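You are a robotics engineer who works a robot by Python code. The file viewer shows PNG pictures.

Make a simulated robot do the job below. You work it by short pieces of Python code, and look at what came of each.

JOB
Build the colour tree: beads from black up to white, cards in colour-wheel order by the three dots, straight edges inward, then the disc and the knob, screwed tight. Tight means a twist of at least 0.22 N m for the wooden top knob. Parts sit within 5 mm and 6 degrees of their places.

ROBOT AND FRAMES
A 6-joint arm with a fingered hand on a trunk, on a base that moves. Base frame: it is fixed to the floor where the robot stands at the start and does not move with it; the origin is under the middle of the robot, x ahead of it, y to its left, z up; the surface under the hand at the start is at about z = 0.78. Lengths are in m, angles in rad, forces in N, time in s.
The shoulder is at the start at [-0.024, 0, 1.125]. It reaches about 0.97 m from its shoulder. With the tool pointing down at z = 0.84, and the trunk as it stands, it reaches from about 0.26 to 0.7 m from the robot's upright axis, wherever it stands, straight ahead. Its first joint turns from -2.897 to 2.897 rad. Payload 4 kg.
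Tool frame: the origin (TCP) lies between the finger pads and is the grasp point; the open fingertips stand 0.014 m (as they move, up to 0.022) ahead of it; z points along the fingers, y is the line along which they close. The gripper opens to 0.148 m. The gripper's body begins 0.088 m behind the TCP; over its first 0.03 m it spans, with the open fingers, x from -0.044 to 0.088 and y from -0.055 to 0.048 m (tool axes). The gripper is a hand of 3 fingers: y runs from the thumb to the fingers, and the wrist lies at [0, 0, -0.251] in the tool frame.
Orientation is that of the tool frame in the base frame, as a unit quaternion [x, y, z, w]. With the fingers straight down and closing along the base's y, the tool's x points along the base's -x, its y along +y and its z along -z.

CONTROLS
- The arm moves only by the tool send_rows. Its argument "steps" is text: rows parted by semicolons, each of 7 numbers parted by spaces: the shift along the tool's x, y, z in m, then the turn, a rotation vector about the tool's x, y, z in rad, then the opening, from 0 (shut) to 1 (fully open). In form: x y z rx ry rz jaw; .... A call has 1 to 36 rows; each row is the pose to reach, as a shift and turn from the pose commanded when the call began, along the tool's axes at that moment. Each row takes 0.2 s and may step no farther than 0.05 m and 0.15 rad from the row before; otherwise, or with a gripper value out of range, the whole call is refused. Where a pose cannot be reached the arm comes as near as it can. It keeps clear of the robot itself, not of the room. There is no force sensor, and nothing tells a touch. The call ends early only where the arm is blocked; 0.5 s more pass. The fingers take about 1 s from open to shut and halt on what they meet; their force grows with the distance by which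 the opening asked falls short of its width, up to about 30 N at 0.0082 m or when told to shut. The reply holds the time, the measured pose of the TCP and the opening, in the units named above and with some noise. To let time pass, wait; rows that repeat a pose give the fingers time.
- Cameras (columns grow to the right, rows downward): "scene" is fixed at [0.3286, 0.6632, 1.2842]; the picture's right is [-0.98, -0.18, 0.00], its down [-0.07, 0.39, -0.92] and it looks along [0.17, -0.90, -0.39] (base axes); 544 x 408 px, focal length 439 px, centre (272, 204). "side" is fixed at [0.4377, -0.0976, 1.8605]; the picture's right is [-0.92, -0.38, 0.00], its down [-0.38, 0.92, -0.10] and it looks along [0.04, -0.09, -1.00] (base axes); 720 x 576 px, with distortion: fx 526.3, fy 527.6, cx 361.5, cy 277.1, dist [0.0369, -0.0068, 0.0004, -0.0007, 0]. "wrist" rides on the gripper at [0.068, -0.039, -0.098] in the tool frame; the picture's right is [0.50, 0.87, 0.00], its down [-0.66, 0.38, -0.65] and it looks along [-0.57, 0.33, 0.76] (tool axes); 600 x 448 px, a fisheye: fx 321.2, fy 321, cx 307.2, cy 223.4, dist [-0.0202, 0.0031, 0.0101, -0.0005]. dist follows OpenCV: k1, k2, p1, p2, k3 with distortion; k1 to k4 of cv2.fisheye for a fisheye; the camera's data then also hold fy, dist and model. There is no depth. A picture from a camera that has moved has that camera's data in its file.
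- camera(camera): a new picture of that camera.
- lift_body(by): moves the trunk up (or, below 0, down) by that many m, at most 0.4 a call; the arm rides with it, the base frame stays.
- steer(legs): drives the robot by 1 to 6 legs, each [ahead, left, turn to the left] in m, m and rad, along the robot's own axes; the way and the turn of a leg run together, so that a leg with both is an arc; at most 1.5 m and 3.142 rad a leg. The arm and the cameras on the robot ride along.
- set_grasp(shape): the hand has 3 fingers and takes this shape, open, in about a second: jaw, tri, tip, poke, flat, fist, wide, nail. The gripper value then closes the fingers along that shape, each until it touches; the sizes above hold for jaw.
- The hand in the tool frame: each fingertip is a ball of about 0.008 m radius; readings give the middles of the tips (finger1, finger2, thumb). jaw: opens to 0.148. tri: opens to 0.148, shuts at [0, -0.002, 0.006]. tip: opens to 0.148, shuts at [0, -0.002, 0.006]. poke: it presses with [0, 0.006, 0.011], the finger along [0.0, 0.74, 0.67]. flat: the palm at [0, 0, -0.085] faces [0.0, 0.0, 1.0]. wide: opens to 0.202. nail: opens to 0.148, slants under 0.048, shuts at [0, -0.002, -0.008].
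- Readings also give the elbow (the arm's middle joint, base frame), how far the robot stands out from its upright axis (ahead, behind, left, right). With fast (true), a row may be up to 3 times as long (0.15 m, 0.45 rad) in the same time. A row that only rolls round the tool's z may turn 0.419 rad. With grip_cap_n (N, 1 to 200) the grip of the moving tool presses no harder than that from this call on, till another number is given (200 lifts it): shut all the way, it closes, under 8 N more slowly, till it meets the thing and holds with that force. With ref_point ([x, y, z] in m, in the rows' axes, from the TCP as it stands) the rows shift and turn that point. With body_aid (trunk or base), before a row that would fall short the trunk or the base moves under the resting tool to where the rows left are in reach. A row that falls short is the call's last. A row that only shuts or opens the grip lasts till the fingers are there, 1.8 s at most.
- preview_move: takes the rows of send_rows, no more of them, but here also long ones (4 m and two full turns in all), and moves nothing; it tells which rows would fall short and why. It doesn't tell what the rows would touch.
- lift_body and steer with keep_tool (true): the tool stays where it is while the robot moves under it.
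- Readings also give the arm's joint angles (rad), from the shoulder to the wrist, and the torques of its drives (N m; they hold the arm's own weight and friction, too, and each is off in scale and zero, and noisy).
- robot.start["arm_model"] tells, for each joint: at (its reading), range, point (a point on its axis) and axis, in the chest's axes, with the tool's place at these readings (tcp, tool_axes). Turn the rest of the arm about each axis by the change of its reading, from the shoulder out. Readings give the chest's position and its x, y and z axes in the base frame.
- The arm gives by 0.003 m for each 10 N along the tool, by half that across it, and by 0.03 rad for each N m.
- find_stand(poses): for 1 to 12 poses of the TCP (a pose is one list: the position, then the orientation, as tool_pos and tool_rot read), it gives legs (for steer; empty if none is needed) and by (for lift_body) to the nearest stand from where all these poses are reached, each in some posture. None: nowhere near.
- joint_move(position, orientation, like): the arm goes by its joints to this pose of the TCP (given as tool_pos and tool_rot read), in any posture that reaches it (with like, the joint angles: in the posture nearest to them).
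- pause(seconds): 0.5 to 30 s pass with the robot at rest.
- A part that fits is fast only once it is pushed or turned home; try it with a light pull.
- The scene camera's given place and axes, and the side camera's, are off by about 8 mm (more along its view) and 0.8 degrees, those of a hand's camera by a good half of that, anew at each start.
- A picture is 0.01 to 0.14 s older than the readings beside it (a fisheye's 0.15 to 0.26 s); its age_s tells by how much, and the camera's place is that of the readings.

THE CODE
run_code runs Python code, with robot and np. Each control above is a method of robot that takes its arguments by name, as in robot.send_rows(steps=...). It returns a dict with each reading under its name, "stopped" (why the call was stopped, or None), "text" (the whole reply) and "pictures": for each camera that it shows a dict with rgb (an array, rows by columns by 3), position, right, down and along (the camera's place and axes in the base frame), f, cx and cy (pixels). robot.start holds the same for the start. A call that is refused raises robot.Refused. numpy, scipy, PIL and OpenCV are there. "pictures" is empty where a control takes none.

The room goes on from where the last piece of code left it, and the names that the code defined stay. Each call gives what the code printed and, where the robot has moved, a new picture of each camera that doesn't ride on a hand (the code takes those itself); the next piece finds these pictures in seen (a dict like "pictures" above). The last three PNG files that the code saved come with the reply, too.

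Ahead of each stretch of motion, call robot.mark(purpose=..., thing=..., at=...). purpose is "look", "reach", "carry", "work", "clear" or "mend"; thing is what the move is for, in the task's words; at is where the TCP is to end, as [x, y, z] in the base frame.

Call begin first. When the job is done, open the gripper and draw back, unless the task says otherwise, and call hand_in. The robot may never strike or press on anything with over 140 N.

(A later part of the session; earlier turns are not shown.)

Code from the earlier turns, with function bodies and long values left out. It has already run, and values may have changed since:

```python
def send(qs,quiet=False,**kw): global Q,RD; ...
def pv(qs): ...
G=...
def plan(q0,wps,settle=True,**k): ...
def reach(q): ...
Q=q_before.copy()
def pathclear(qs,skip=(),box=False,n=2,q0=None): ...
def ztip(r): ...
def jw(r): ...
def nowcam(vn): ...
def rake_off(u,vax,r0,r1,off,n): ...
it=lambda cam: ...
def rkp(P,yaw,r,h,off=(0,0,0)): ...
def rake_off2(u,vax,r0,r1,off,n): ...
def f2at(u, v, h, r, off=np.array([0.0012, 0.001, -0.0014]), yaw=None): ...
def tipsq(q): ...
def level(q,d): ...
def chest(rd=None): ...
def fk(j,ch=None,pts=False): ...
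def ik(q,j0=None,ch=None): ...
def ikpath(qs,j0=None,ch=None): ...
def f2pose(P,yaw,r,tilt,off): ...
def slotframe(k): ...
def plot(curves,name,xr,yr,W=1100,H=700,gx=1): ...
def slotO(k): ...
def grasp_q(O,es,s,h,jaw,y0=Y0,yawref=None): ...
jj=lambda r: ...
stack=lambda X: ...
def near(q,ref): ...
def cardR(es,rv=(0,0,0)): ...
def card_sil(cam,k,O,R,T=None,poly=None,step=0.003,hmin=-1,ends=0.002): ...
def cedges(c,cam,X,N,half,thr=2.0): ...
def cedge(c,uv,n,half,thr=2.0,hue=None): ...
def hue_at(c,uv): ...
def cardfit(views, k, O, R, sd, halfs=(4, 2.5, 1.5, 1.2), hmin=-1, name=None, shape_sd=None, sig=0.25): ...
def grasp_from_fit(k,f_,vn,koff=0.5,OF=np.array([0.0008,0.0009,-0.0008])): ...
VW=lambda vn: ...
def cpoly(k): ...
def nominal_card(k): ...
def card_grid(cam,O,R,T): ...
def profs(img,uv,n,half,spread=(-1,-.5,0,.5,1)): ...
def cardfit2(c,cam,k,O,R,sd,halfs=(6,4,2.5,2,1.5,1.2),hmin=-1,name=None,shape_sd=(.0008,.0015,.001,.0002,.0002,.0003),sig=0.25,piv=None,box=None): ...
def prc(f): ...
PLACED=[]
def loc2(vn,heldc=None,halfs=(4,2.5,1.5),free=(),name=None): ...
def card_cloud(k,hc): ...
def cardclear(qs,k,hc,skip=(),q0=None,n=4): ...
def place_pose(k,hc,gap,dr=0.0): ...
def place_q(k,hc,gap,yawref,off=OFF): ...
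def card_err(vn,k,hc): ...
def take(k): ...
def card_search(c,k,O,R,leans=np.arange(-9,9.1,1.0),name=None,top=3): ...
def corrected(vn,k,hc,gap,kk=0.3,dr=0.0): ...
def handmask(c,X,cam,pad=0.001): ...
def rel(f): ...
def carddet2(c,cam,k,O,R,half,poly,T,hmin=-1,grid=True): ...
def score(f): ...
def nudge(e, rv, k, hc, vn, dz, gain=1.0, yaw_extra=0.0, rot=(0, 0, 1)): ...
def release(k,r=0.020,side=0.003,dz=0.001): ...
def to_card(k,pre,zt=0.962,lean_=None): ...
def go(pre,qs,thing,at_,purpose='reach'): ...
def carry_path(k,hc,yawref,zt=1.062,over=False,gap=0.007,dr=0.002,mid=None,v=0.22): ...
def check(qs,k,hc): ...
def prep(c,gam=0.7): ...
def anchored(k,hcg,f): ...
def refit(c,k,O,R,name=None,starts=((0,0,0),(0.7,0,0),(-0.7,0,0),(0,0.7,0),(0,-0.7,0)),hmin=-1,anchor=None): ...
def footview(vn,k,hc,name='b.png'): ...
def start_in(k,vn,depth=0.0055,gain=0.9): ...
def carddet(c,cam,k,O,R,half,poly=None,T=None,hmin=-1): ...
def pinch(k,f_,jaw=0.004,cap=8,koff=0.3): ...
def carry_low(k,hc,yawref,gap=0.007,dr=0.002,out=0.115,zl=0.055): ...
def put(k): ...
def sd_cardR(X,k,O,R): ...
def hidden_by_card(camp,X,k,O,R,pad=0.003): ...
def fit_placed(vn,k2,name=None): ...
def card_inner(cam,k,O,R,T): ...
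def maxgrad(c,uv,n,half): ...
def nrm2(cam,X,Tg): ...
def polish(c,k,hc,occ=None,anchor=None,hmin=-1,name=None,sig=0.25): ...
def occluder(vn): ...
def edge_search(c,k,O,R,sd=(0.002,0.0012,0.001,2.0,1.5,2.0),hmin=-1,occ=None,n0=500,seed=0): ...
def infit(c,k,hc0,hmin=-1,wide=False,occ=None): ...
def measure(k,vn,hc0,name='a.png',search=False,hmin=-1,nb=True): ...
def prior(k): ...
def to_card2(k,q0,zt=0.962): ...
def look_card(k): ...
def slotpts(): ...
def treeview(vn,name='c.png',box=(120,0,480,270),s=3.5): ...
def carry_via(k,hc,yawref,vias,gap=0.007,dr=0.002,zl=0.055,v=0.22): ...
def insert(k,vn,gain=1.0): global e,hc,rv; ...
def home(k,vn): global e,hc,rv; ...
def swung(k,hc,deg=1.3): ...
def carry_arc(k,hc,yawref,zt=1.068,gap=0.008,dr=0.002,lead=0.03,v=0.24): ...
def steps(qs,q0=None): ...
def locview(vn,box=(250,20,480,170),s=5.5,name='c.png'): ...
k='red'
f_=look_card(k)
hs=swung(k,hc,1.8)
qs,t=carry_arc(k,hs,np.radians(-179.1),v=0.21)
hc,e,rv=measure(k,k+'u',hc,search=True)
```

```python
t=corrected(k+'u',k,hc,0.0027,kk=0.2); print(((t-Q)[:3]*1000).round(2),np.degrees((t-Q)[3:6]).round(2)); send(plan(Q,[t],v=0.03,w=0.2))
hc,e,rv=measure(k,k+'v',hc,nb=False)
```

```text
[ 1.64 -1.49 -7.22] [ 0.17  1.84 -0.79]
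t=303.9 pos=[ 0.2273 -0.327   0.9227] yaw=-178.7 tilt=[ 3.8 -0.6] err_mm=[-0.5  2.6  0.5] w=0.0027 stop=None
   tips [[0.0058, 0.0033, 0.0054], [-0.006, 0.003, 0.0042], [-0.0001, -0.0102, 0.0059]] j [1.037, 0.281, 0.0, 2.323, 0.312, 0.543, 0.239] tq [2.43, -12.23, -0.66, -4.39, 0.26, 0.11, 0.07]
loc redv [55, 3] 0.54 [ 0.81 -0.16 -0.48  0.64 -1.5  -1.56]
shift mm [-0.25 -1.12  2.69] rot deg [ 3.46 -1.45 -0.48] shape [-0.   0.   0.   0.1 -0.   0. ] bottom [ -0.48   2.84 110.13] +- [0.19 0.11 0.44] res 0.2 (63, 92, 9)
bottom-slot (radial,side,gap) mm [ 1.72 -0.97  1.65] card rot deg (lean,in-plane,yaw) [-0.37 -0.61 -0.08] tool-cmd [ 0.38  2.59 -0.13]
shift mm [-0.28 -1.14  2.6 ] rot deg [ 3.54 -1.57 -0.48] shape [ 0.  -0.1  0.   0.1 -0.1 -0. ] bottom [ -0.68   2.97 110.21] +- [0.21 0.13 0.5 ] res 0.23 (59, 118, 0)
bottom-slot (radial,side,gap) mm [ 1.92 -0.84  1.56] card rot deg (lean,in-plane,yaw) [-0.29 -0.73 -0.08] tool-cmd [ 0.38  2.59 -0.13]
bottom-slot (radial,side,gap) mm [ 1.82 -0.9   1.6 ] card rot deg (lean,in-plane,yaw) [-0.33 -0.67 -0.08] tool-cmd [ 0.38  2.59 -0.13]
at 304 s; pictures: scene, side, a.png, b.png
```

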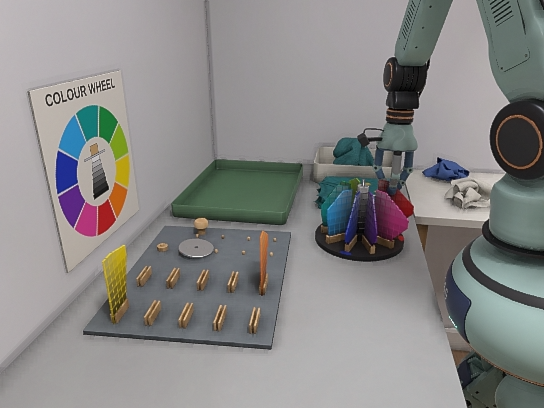

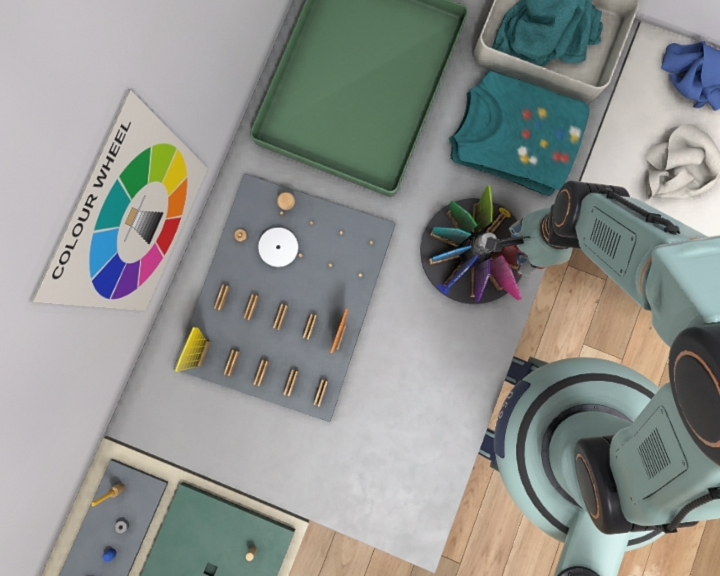

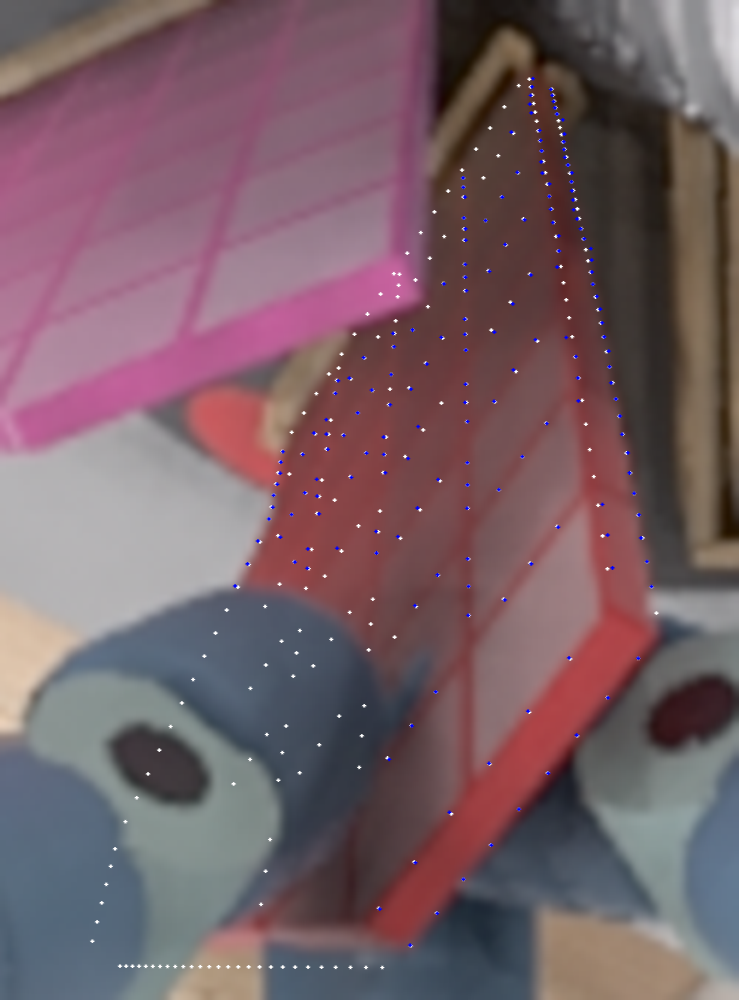

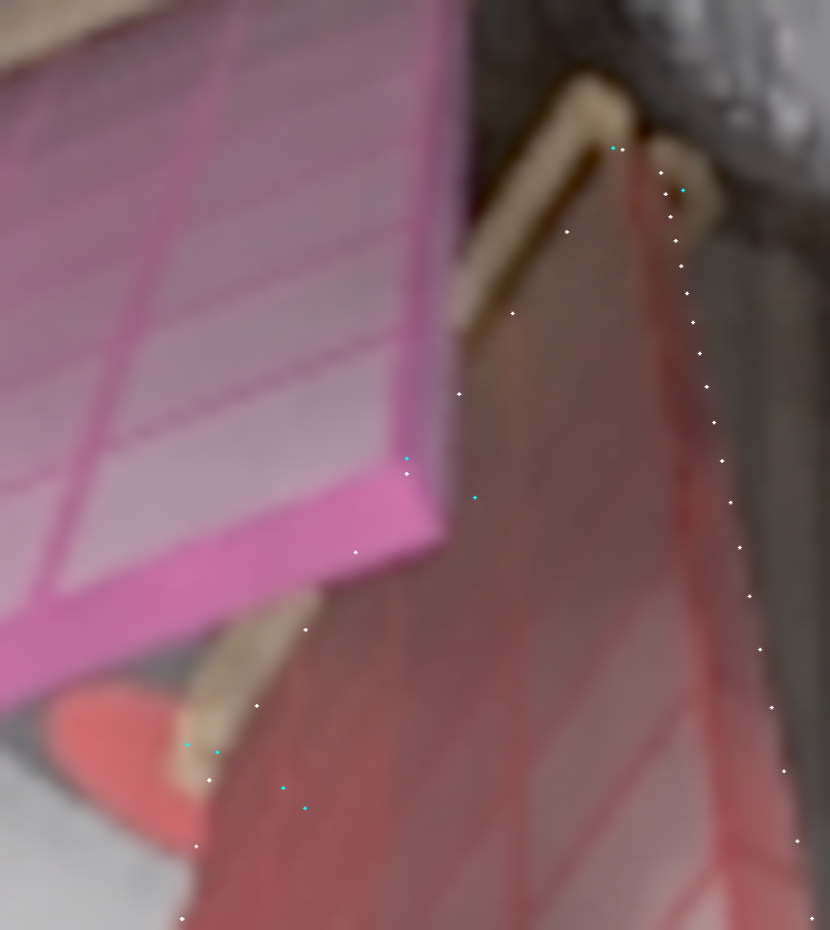

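```python
a=nudge(e,rv,k,hc,k+'v',0.0,gain=0.8); print(((a-Q)[:3]*1000).round(2)); send(plan(Q,[a],v=0.02))
hc,e,rv=measure(k,k+'x',hc,nb=False)
```

```text
[ 1.47 -0.7   0.  ]
t=304.6 pos=[ 0.23   -0.3272  0.9238] yaw=-178.7 tilt=[ 3.9 -0.8] err_mm=[0.7 3.1 1.6] w=0.0027 stop=None
   tips [[0.0058, 0.0033, 0.0054], [-0.006, 0.003, 0.0042], [-0.0001, -0.0102, 0.0059]] j [1.031, 0.281, 0.0, 2.318, 0.309, 0.546, 0.248] tq [1.75, -12.87, -1.02, -4.85, 0.23, 0.2, 0.05]
loc redx [51, 4] 0.64 [-0.18 -0.73 -0.31 -0.57 -0.24 -1.72]
shift mm [-0.3  -1.16  2.77] rot deg [ 3.51 -1.43 -0.49] shape [-0.   0.   0.   0.1 -0.1 -0. ] bottom [ -0.4    2.9  110.04] +- [0.18 0.1  0.44] res 0.17 (66, 99, 10)
bottom-slot (radial,side,gap) mm [ 0.3  -0.04  2.72] card rot deg (lean,in-plane,yaw) [-0.29 -0.57 -0.15] tool-cmd [0.21 2.5  0.86]
shift mm [-0.36 -1.2   2.69] rot deg [ 3.54 -1.46 -0.47] shape [ 0.  -0.1  0.   0.1 -0.1  0. ] bottom [ -0.38   2.91 110.12] +- [0.2  0.12 0.5 ] res 0.24 (60, 124, 0)
bottom-slot (radial,side,gap) mm [ 0.28 -0.04  2.64] card rot deg (lean,in-plane,yaw) [-0.26 -0.59 -0.13] tool-cmd [0.21 2.5  0.86]
bottom-slot (radial,side,gap) mm [ 0.29 -0.04  2.68] card rot deg (lean,in-plane,yaw) [-0.28 -0.58 -0.14] tool-cmd [0.21 2.5  0.86]
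at 305 s; pictures: scene, side, a.png, b.png
```

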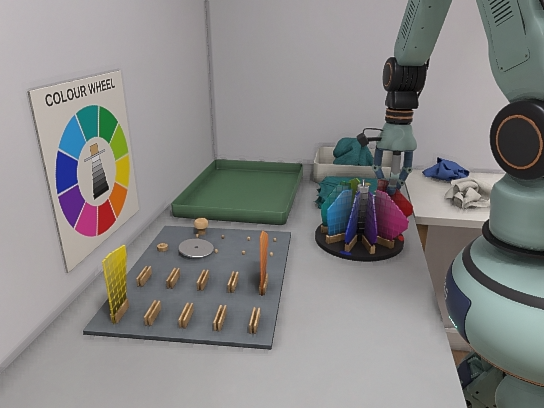

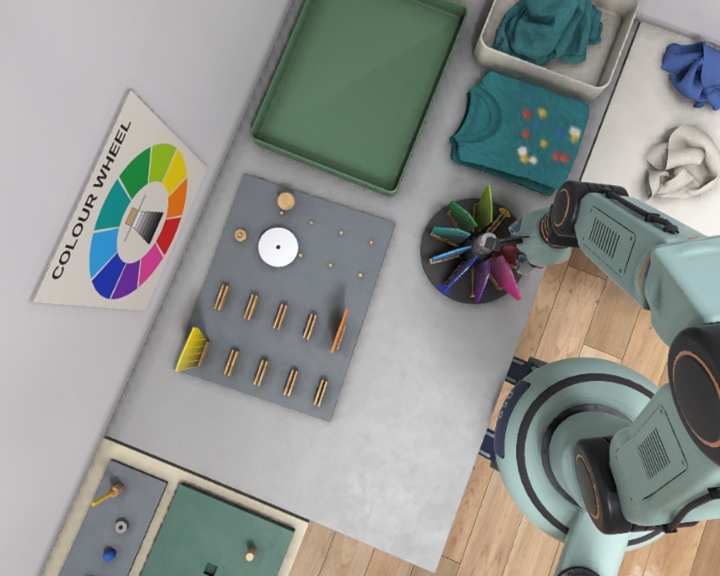

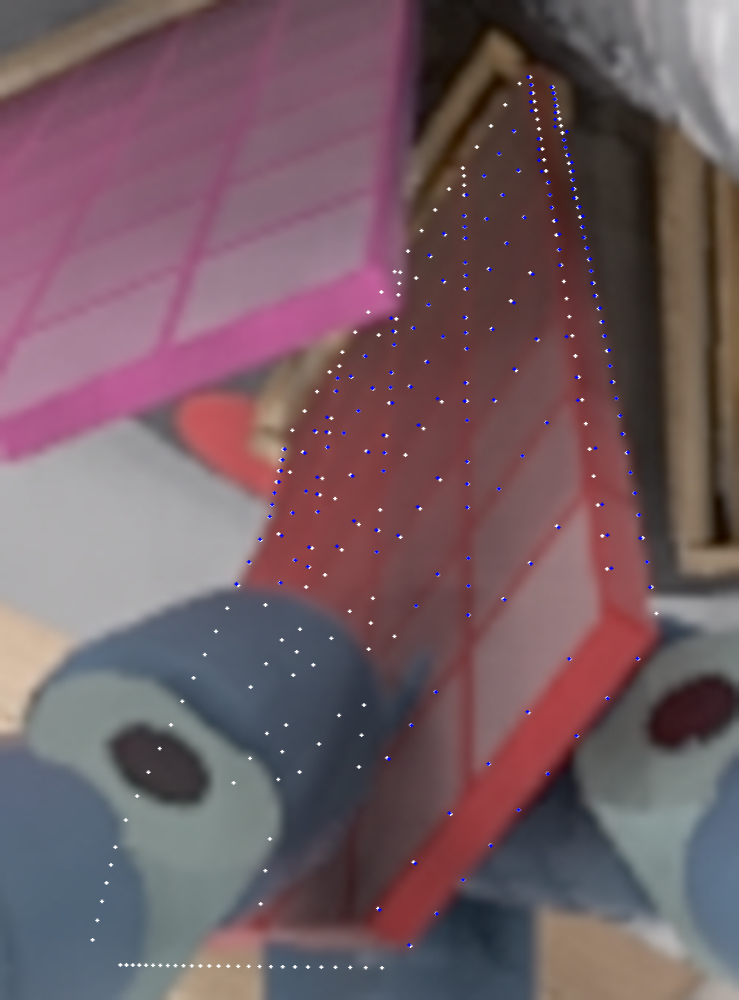

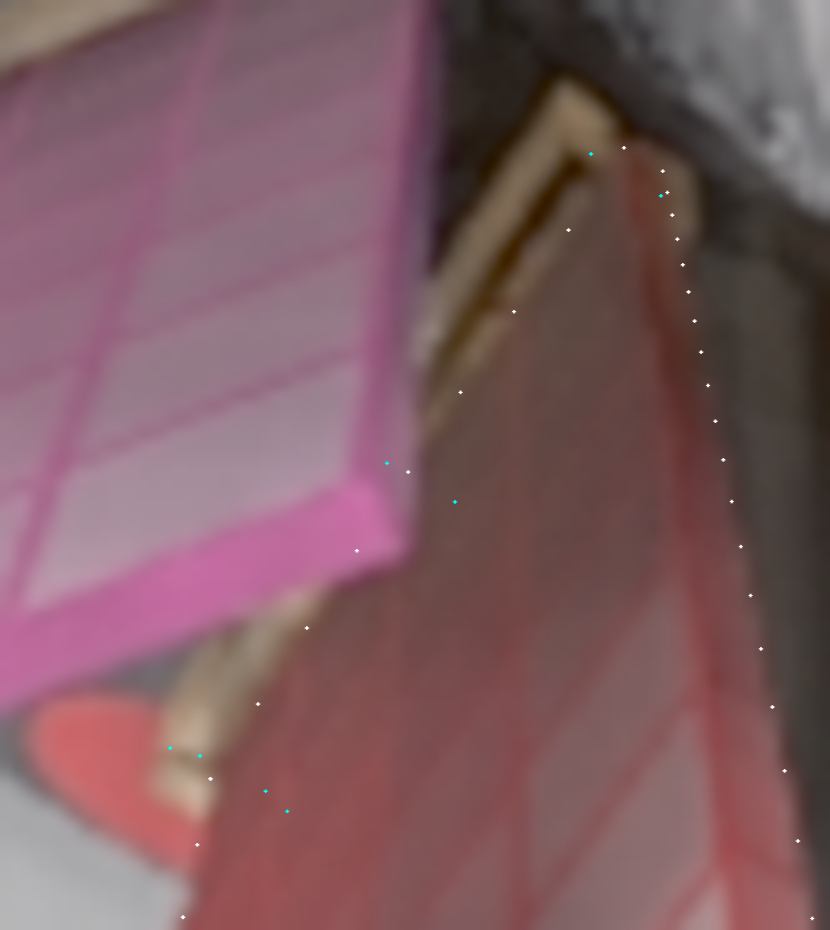

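```python
insert(k,k+'x',gain=0.7)
```

```text
t=306.1 pos=[ 0.2286 -0.3278  0.9151] yaw=-178.3 tilt=[ 3.8 -0.7] err_mm=[-0.9  2.5  1. ] w=0.0027 stop=None
   tips [[0.0058, 0.0033, 0.0054], [-0.006, 0.003, 0.0042], [-0.0001, -0.0102, 0.0059]] j [1.028, 0.305, 0.0, 2.32, 0.323, 0.522, 0.227] tq [1.87, -13.45, -0.86, -4.52, 0.23, 0.16, -0.02]
loc redw [45, 3] 0.68 [ 1.53 -0.68 -0.38 -0.11 -2.49 -1.87]
shift mm [-0.24 -1.13  2.72] rot deg [ 3.33 -2.01 -0.57] shape [ 0.  -0.   0.   0.2 -0.  -0. ] bottom [ -1.55   2.59 110.11] +- [0.19 0.11 0.44] res 0.18 (49, 88, 0)
bottom-slot (radial,side,gap) mm [ 0.37  0.41 -6.33] card rot deg (lean,in-plane,yaw) [-0.42 -1.09  0.3 ] tool-cmd [1.   1.87 0.06]
shift mm [-0.29 -1.18  2.67] rot deg [ 3.34 -1.95 -0.49] shape [ 0.  -0.1  0.   0.1 -0.1 -0. ] bottom [ -1.37   2.56 110.15] +- [0.2  0.12 0.5 ] res 0.21 (52, 113, 0)
bottom-slot (radial,side,gap) mm [ 0.19  0.37 -6.37] card rot deg (lean,in-plane,yaw) [-0.42 -1.02  0.38] tool-cmd [1.   1.87 0.06]
bottom-slot (radial,side,gap) mm [ 0.28  0.39 -6.35] card rot deg (lean,in-plane,yaw) [-0.42 -1.06  0.34] tool-cmd [1.   1.87 0.06]
moved in hand 1.2 z err 1.0
t=307.2 pos=[ 0.2288 -0.3267  0.9042] yaw=-178.2 tilt=[ 3.8 -0.7] err_mm=[-0.9  3.4  1.4] w=0.0031 stop=None
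   tips [[0.0058, 0.0033, 0.0054], [-0.0073, 0.0041, 0.005], [0.0, -0.011, 0.0068]] j [1.026, 0.333, 0.0, 2.323, 0.34, 0.492, 0.208] tq [1.6, -11.75, -1.0, -3.7, 0.43, -0.1, 0.01]
loc redz [39, 4] 0.72 [ 1.2  -1.46 -0.23 -1.32 -1.66 -1.5 ]
shift mm [ 0.01 -1.14  2.84] rot deg [ 3.2  -1.72 -0.62] shape [ 0.  -0.1  0.   0.1 -0.   0. ] bottom [ -1.26   2.35 110.  ] +- [0.23 0.14 0.51] res 0.22 (48, 91, 0)
bottom-slot (radial,side,gap) mm [  0.47   0.36 -16.43] card rot deg (lean,in-plane,yaw) [-0.49 -0.8   0.32] tool-cmd [0.45 1.56 1.09]
at 307 s; pictures: scene, side, b.png, a.png
```

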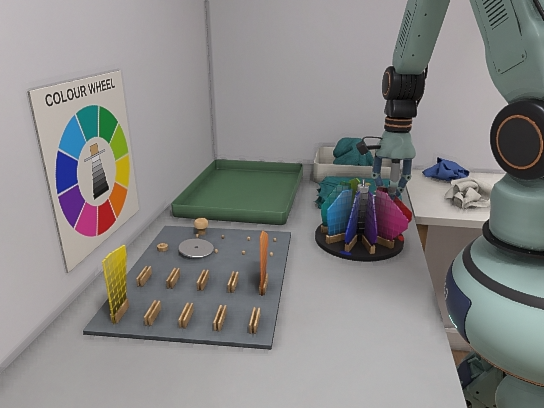

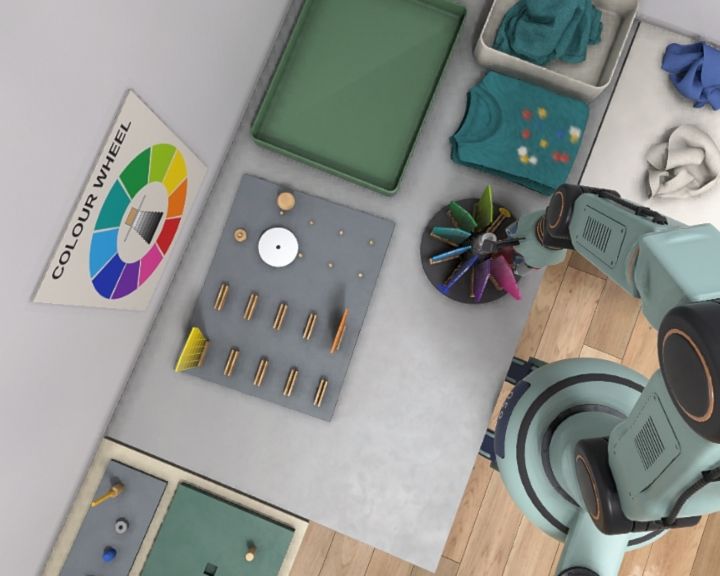

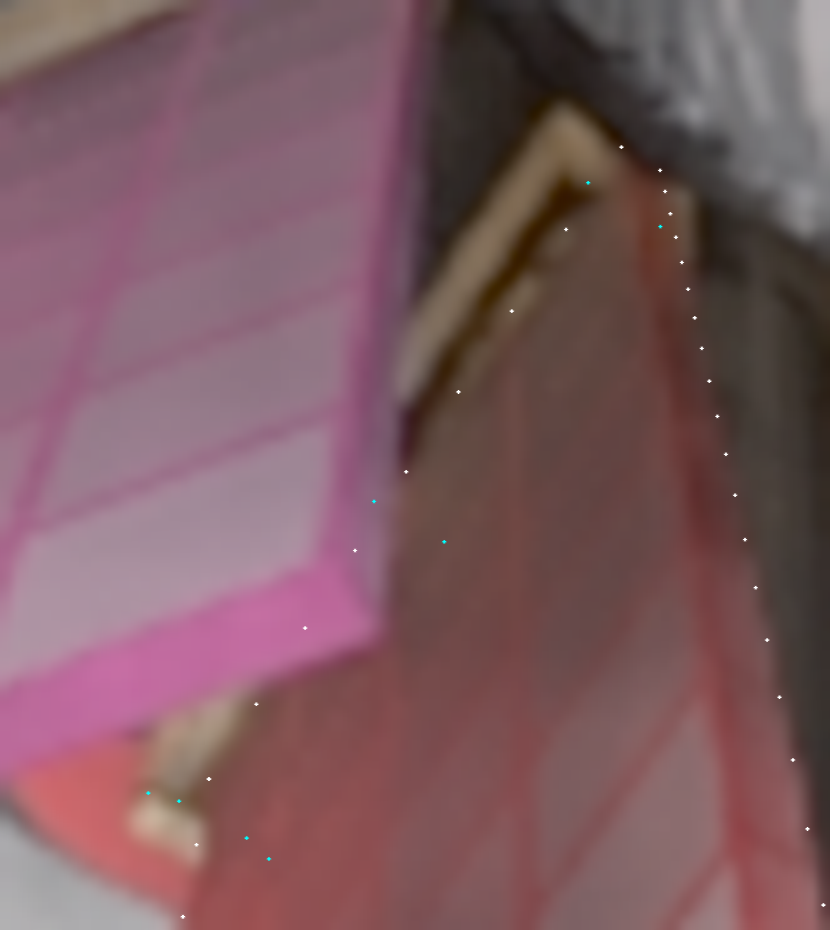

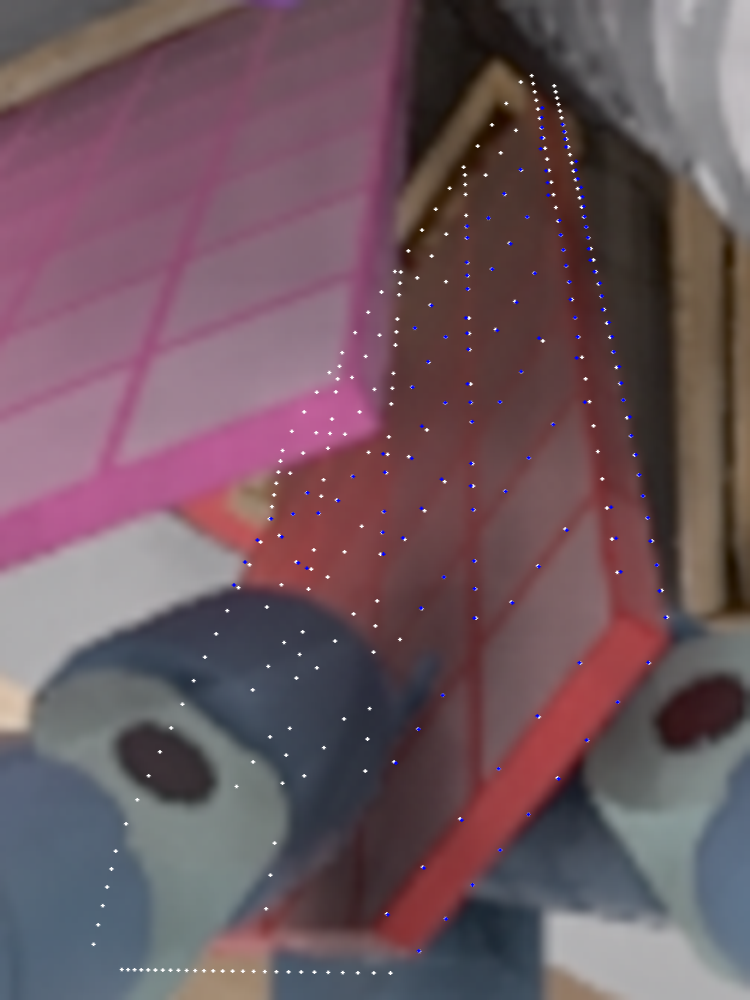

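```python
pre=release(k,r=0.019,side=0.003,dz=0.0025); qs,g=to_card('orange',pre)
print(pathclear(pre)); print(pathclear(qs,q0=pre[-1])); al=np.vstack([pre,qs]); print(len(al),pv(al[:36]),steps(al))
pc=pathclear(qs[2:],q0=qs[1]); print(pc); J=ikpath(al); print(J[:,5].min(),min(reach(q) for q in al)); print(np.c_[al[:,:3].round(3),np.degrees(al[:,3:6]).round(1)])
```

```text
[(-6.9, 'T_red', 'th'), (5.6, 'T_pink', 'th')]
[(-2.3, 'T_red', 'th'), (4.9, 'orange', 'f1'), (7.7, 'T_pink', 'th'), (17.2, 'rod', 'f1')]
19 every row is in reach (np.float64(0.031566537388887296), np.float64(0.14178182840963077))
[(4.9, 'orange', 'f1'), (14.8, 'T_red', 'f1'), (17.2, 'rod', 'f1'), (20.0, 'T_pink', 'th')]
0.5037054894654427 0.35915436631951786
[[   0.23    -0.332    0.905 -178.1      4.1     -1.   ]
 [   0.23    -0.333    0.905 -178.1      4.1     -1.   ]
 [   0.23    -0.333    0.916 -178.1      4.1     -1.   ]
 [   0.23    -0.333    0.942 -178.1      4.1     -1.   ]
 [   0.239   -0.323    0.965 -174.5      3.9     -1.   ]
 [   0.261   -0.3      0.965 -166.4      3.6     -0.9  ]
 [   0.283   -0.277    0.965 -158.3      3.2     -0.8  ]
 [   0.305   -0.254    0.965 -150.2      2.9     -0.7  ]
 [   0.326   -0.231    0.964 -142.1      2.5     -0.6  ]
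 [   0.348   -0.208    0.964 -134.       2.1     -0.5  ]
 [   0.37    -0.186    0.964 -125.8      1.8     -0.4  ]
 [   0.391   -0.163    0.963 -117.7      1.4     -0.3  ]
 [   0.413   -0.14     0.963 -109.6      1.      -0.3  ]
 [   0.435   -0.117    0.963 -101.5      0.7     -0.2  ]
 [   0.457   -0.094    0.962  -93.4      0.3     -0.1  ]
 [   0.476   -0.074    0.954  -86.8      0.      -0.   ]
 [   0.482   -0.067    0.934  -86.1      0.       0.   ]
 [   0.484   -0.065    0.925  -86.1      0.       0.   ]
 [   0.484   -0.065    0.924  -86.1      0.       0.   ]]
at 307 s; pictures: scene, side
```

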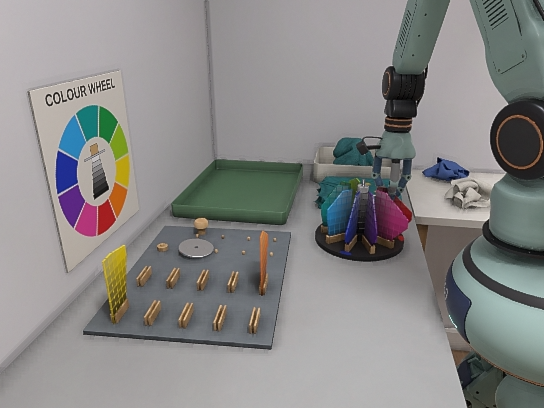

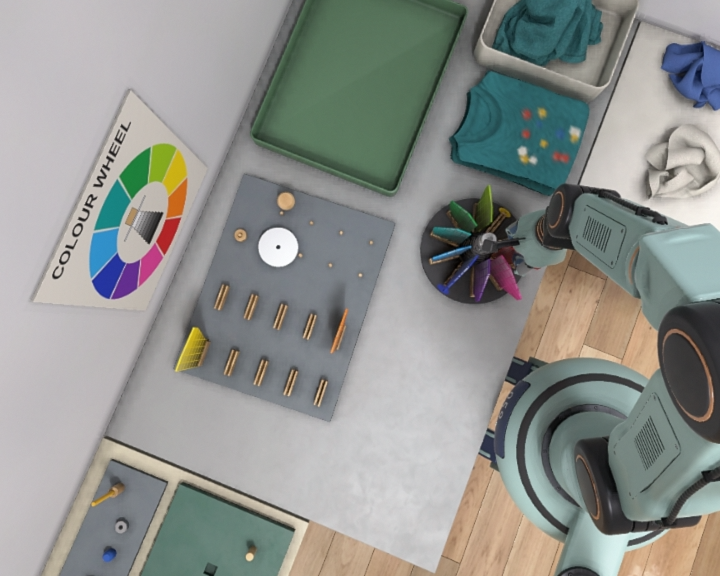

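```python
PLACED.remove('red')
pre=release(k,r=0.021,side=0.0022,dz=0.0025); qs,g=to_card('orange',pre)
print(pathclear(qs,q0=pre[-1]))
go(pre,qs,'orange card',g[:3]); k='orange'; f_=look_card(k); print(PLACED)
```

```text
[(0.5, 'T_red', 'th'), (4.9, 'orange', 'f1'), (6.2, 'T_pink', 'th'), (16.4, 'rod', 'f1')]
t=311.9 pos=[ 0.4841 -0.0632  0.9221] yaw=-86.1 tilt=[-0.5  0.1] err_mm=[-0.3  1.6 -2.2] w=0.0367 stop=None
   tips [[0.0237, 0.0128, 0.0059], [-0.023, 0.0134, 0.0056], [0.0, -0.0273, 0.0059]] j [0.044, 0.38, 0.0, 2.011, -0.007, 0.621, -0.105] tq [1.2, -15.51, -1.02, -6.03, 0.24, 0.1, -0.04]
shift mm [0.68 0.35 0.15] rot deg [ 0.07 -0.1  -0.02] shape [ 0.1  0.9 -0.9  0.2 -0.  -0.3] bottom [480.65 -60.87 789.84] +- [0.25 0.17 0.67] res 0.18 (73, 108, 0)
[125, 127]
['lime', 'green', 'teal', 'sky', 'blue', 'purple', 'pink', 'red']
at 312 s; pictures: scene, side, a.png
```

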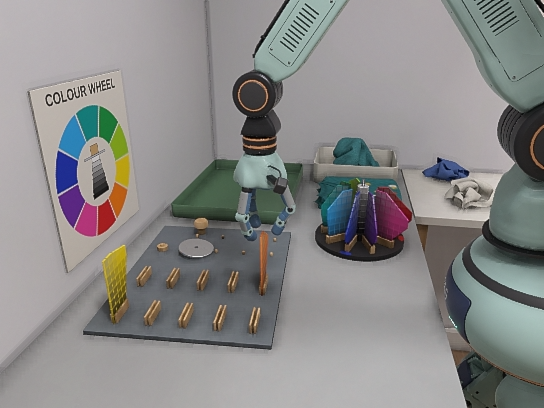

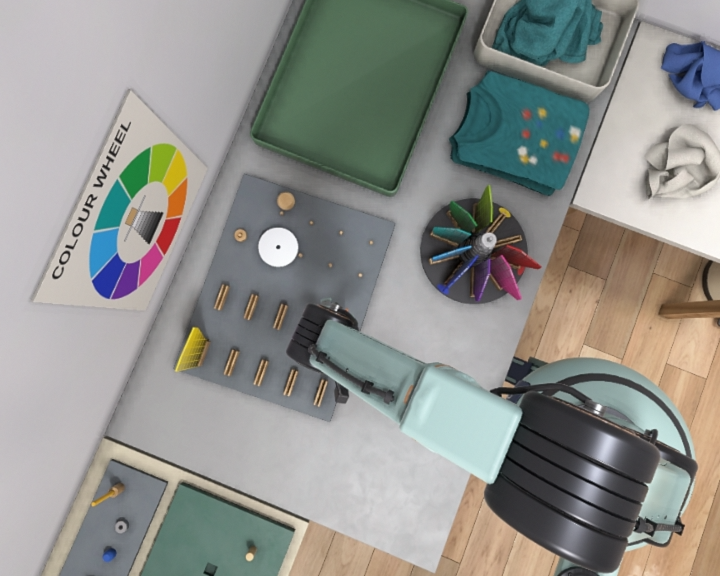

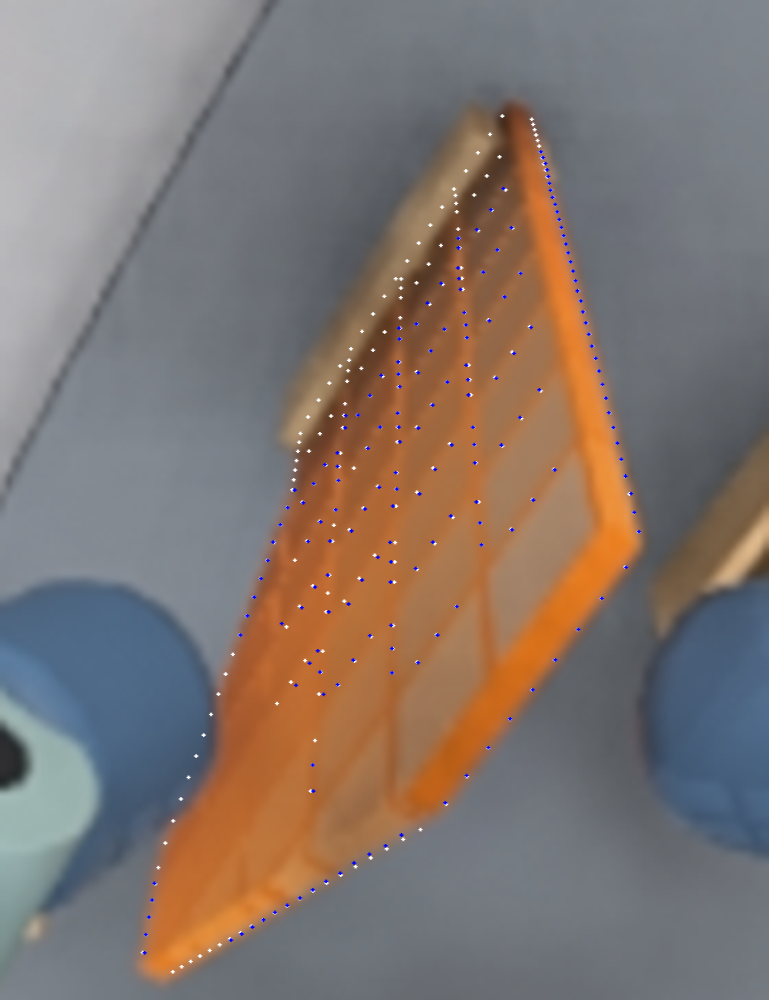

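```python
hc=pinch(k,f_)
hs=swung(k,hc,2.0); print((hs['O']+hs['R']@[0.028,0,0])*1000)
qs,t=carry_arc(k,hs,np.radians(-143.1),v=0.21,zt=1.072); a,b=check(qs,k,hc); print(steps(qs))
print(t, np.degrees(t[3:6])); print(np.c_[qs[:,:3].round(3),np.degrees(qs[:,3]).round(0)])
```

```text
move [ -1.6  -0.5 -14.6  -3.3]
t=314.0 pos=[ 0.4829 -0.0638  0.9081] yaw=-86.1 tilt=[-0.5  0.1] err_mm=[ 0.1  1.5 -1.6] w=0.0022 stop=None
   tips [[0.0076, 0.0052, 0.0054], [-0.0068, 0.0051, 0.0062], [-0.0001, -0.0112, 0.0057]] j [0.045, 0.407, 0.0, 2.021, -0.005, 0.583, -0.105] tq [0.68, -16.14, -0.82, -5.48, 0.25, 0.1, 0.09]
shift mm [-0.15 -0.52  1.42] rot deg [ 0.77  0.02 -0.26] shape [-0.   0.1  0.   0.1 -0.  -0. ] bottom [  4.2   -1.51 116.57] +- [0.22 0.15 0.6 ] res 0.11 (52, 88, 0)
kinematic foot z 118.6
[  4.18     2.3516 116.4682]
21 card [(14.3, 'stack'), (17.1, 'T_red'), (27.7, 'rod'), (36.3, 'T_pink')] hand [(24.5, 'T_red', 'th'), (28.1, 'T_lime', 'f1'), (39.8, 'rod', 'f1'), (88.6, 'h_orange', 'f2')] every row is in reach j4max 2.19 j6min 0.6 j7 -0.26 -0.13 reach 0.463 0.401
(np.float64(0.0410673903794106), np.float64(0.10945636073724996))
[ 0.2398 -0.367   0.9348 -2.4942  0.0384  0.0293  0.004 ] [-142.9071    2.198     1.6796]
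[[   0.483   -0.065    0.919  -86.   ]
 [   0.483   -0.065    0.934  -86.   ]
 [   0.479   -0.07     0.96   -86.   ]
 [   0.474   -0.076    0.998  -86.   ]
 [   0.469   -0.083    1.037  -86.   ]
 [   0.454   -0.101    1.067  -89.   ]
 [   0.429   -0.132    1.073  -95.   ]
 [   0.403   -0.163    1.074 -101.   ]
 [   0.377   -0.195    1.075 -107.   ]
 [   0.351   -0.227    1.076 -114.   ]
 [   0.324   -0.259    1.077 -120.   ]
 [   0.298   -0.29     1.078 -126.   ]
 [   0.272   -0.322    1.079 -132.   ]
 [   0.246   -0.354    1.079 -139.   ]
 [   0.23    -0.374    1.06  -143.   ]
 [   0.233   -0.372    1.029 -143.   ]
 [   0.236   -0.37     0.998 -143.   ]
 [   0.238   -0.368    0.967 -143.   ]
 [   0.24    -0.367    0.944 -143.   ]
 [   0.24    -0.367    0.935 -143.   ]
 [   0.24    -0.367    0.935 -143.   ]]
at 314 s; pictures: scene, side, b.png
```

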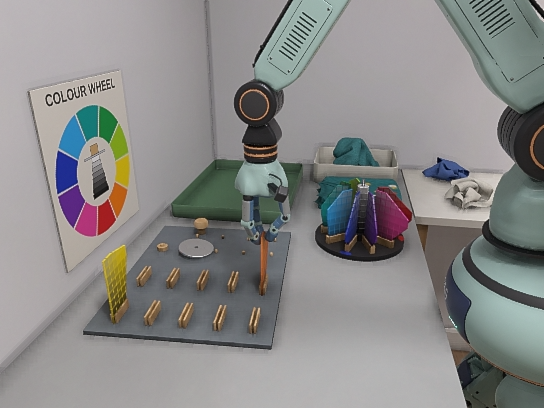

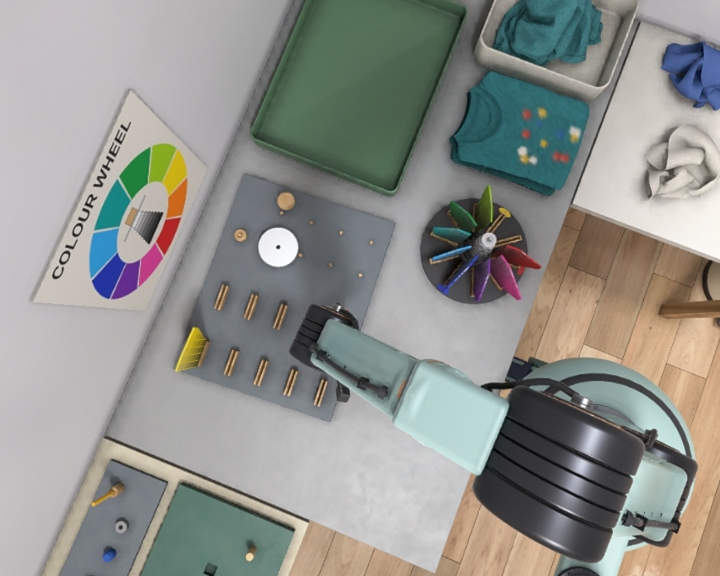

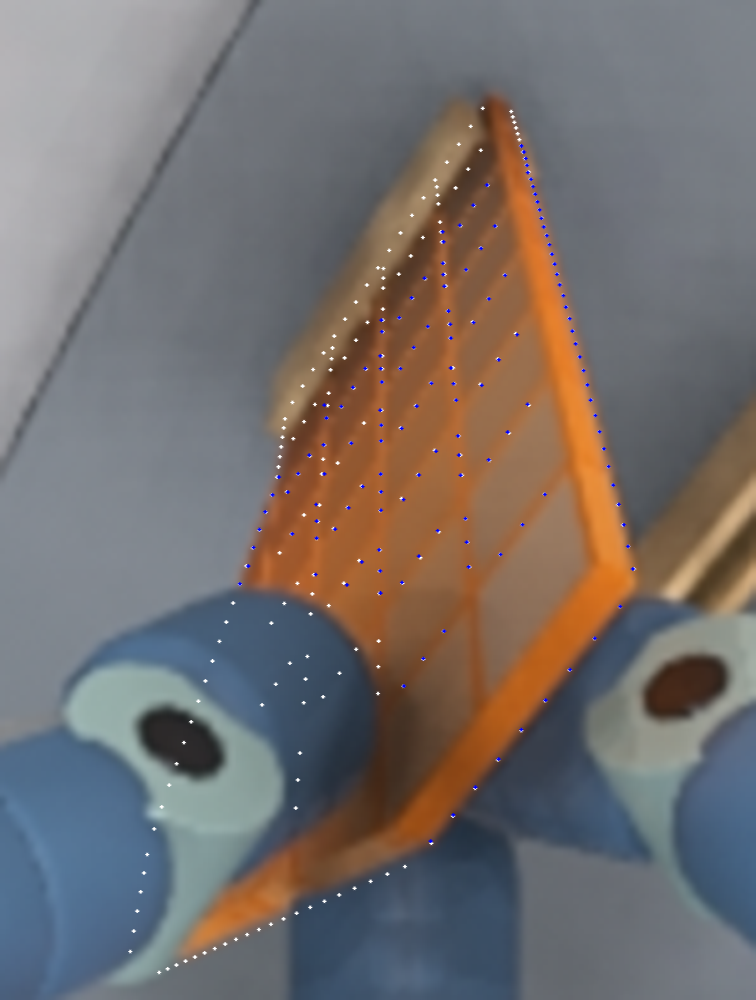

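```python
robot.mark(purpose='carry',thing='orange card',at=(t[:3]-[0,0,0.024]).round(3).tolist())
send(qs)
hc,e,rv=measure(k,k+'u',hc,search=True); locview(k+'u',box=(170,0,480,190),s=4.2)
```

```text
t=318.4 pos=[ 0.2379 -0.3634  0.9338] yaw=-143.2 tilt=[2.  1.6] err_mm=[-1.9  3.6 -1. ] w=0.0009 stop=None
   tips [[0.0064, 0.0053, 0.0062], [-0.0061, 0.0053, 0.0055], [-0.0002, -0.0097, 0.0063]] j [1.028, 0.314, 0.0, 2.201, 0.185, 0.611, -0.255] tq [1.83, -14.18, -1.03, -5.27, 0.2, 0.09, 0.11]
loc orangeu [36, 4] 0.31 [ 1.04 -0.76  0.14 -1.19 -1.56  0.45]
red in slot: shift [-1.   0.  -1.9] rot [-0.97  0.02  0.47] 0.23 (56, 110, 0)
shift mm [-1.67 -1.52  1.83] rot deg [ 2.4  -0.9  -0.24] shape [-0.   0.   0.  -0.2 -0.1 -0. ] bottom [  3.89   0.68 116.12] +- [0.18 0.11 0.44] res 0.19 (59, 108, 3)
bottom-slot (radial,side,gap) mm [ 1.91 -2.69  7.57] card rot deg (lean,in-plane,yaw) [-0.06 -0.98 -0.16] tool-cmd [-0.03  2.83 -0.82]
shift mm [-1.46 -1.45  1.46] rot deg [ 2.46 -0.98 -0.34] shape [ 0.2 -0.1  0.2 -0.1 -0.  -0. ] bottom [  3.53   0.87 116.48] +- [0.2  0.13 0.48] res 0.24 (62, 123, 0)
bottom-slot (radial,side,gap) mm [ 2.27 -2.52  7.21] card rot deg (lean,in-plane,yaw) [-0.   -1.06 -0.26] tool-cmd [-0.03  2.83 -0.82]
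bottom-slot (radial,side,gap) mm [ 2.09 -2.61  7.39] card rot deg (lean,in-plane,yaw) [-0.03 -1.02 -0.21] tool-cmd [-0.03  2.83 -0.82]
at 318 s; pictures: scene, side, a.png, b.png, c.png
```

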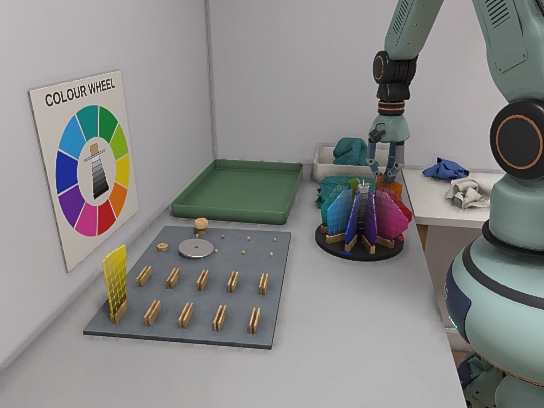

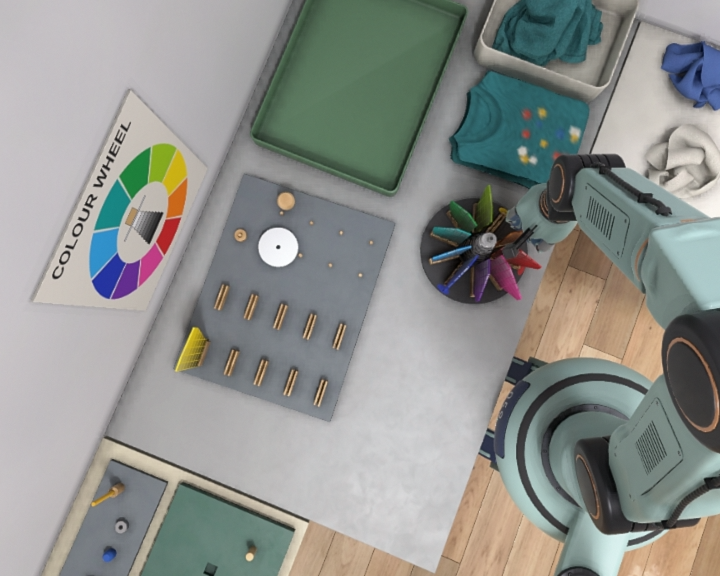

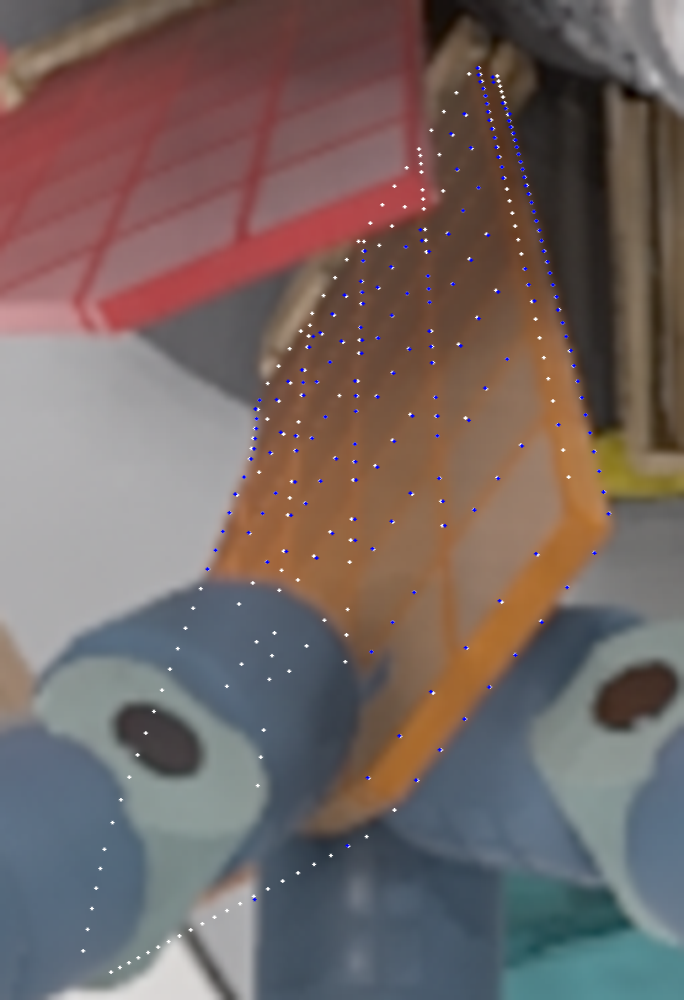

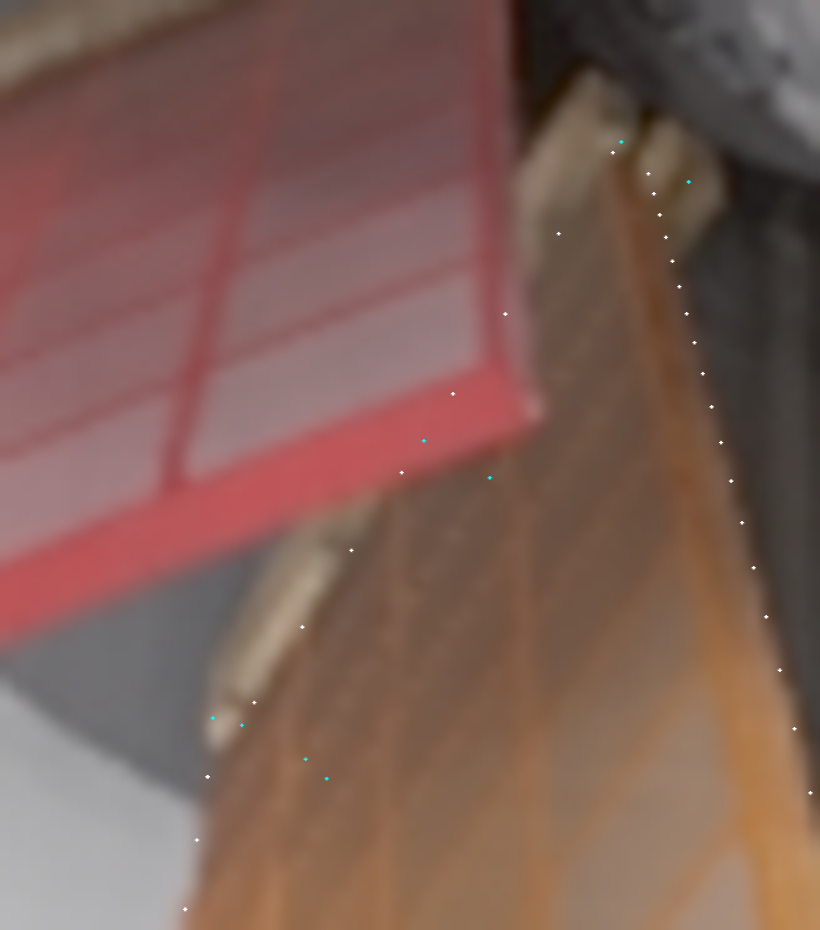

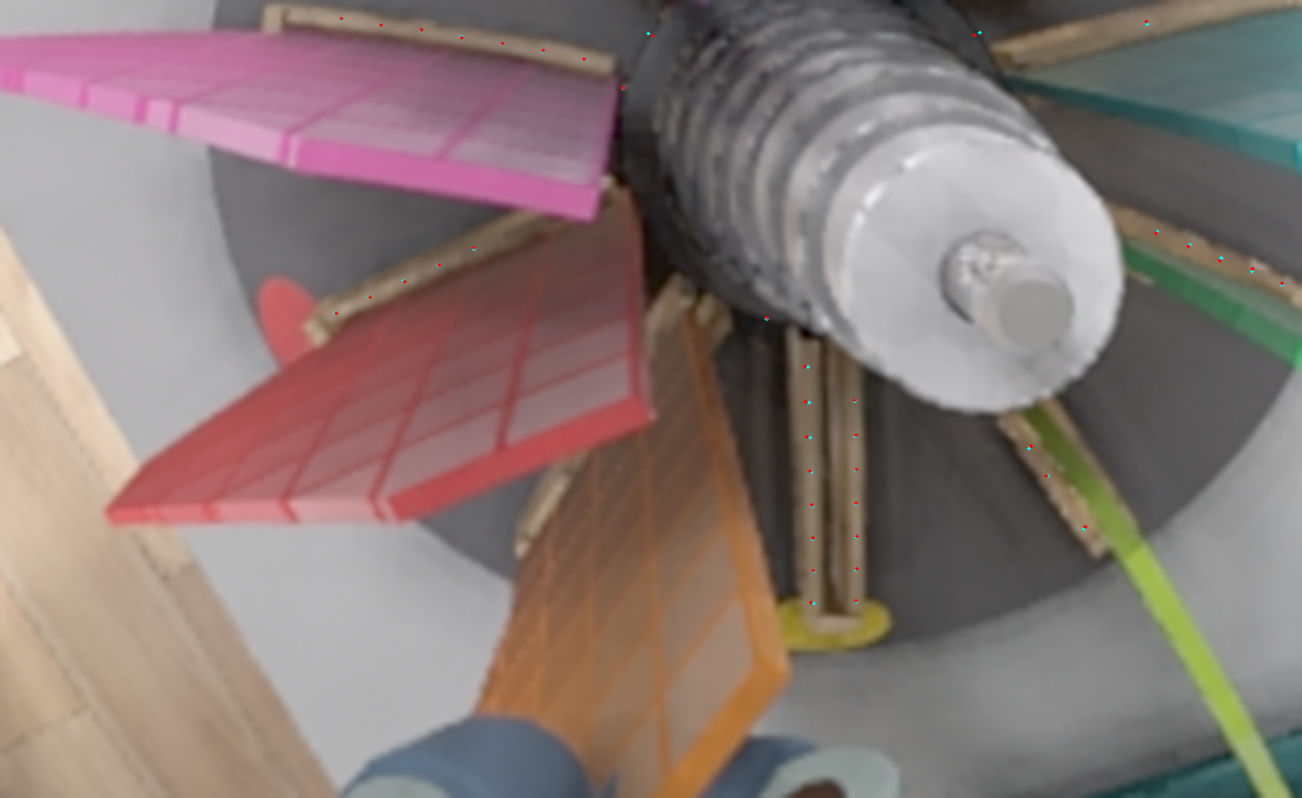

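```python
t=corrected(k+'u',k,hc,0.0027,kk=0.2); print(((t-Q)[:3]*1000).round(2),np.degrees((t-Q)[3:6]).round(2)); send(plan(Q,[t],v=0.03,w=0.2))
hc,e,rv=measure(k,k+'v',hc,nb=False); locview(k+'v',box=(170,0,480,190),s=4.2)
```

```text
[ 1.45 -1.7  -4.93] [ 0.24  0.58 -0.82]
t=319.2 pos=[ 0.2398 -0.3658  0.9328] yaw=-143.0 tilt=[2.6 0.9] err_mm=[-1.4  2.9  2.9] w=0.001 stop=None
   tips [[0.0064, 0.0053, 0.0062], [-0.0061, 0.0053, 0.0055], [-0.0002, -0.0097, 0.0063]] j [1.04, 0.326, 0.0, 2.192, 0.215, 0.613, -0.291] tq [2.38, -11.54, -0.82, -4.43, 0.03, 0.09, 0.07]
loc orangev [46, 4] 0.63 [ 0.76  0.04 -0.07  0.18 -1.18 -0.87]
shift mm [-1.48 -1.31  1.94] rot deg [ 2.02 -1.85 -0.33] shape [-0.1  0.1  0.  -0.1 -0.1 -0. ] bottom [  1.86   0.15 116.06] +- [0.18 0.11 0.43] res 0.2 (56, 107, 1)
bottom-slot (radial,side,gap) mm [ 2.08 -1.7   6.01] card rot deg (lean,in-plane,yaw) [-0.56 -0.95 -0.24] tool-cmd [-0.5   3.04  2.4 ]
shift mm [-1.39 -1.28  1.78] rot deg [ 2.06 -1.87 -0.31] shape [ 0.2 -0.1  0.4 -0.1 -0.1  0.1] bottom [  1.72   0.25 116.22] +- [0.18 0.12 0.46] res 0.15 (62, 124, 0)
bottom-slot (radial,side,gap) mm [ 2.22 -1.6   5.84] card rot deg (lean,in-plane,yaw) [-0.52 -0.97 -0.22] tool-cmd [-0.5   3.04  2.4 ]
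bottom-slot (radial,side,gap) mm [ 2.15 -1.65  5.93] card rot deg (lean,in-plane,yaw) [-0.54 -0.96 -0.23] tool-cmd [-0.5   3.04  2.4 ]
at 319 s; pictures: scene, side, a.png, b.png, c.png
```

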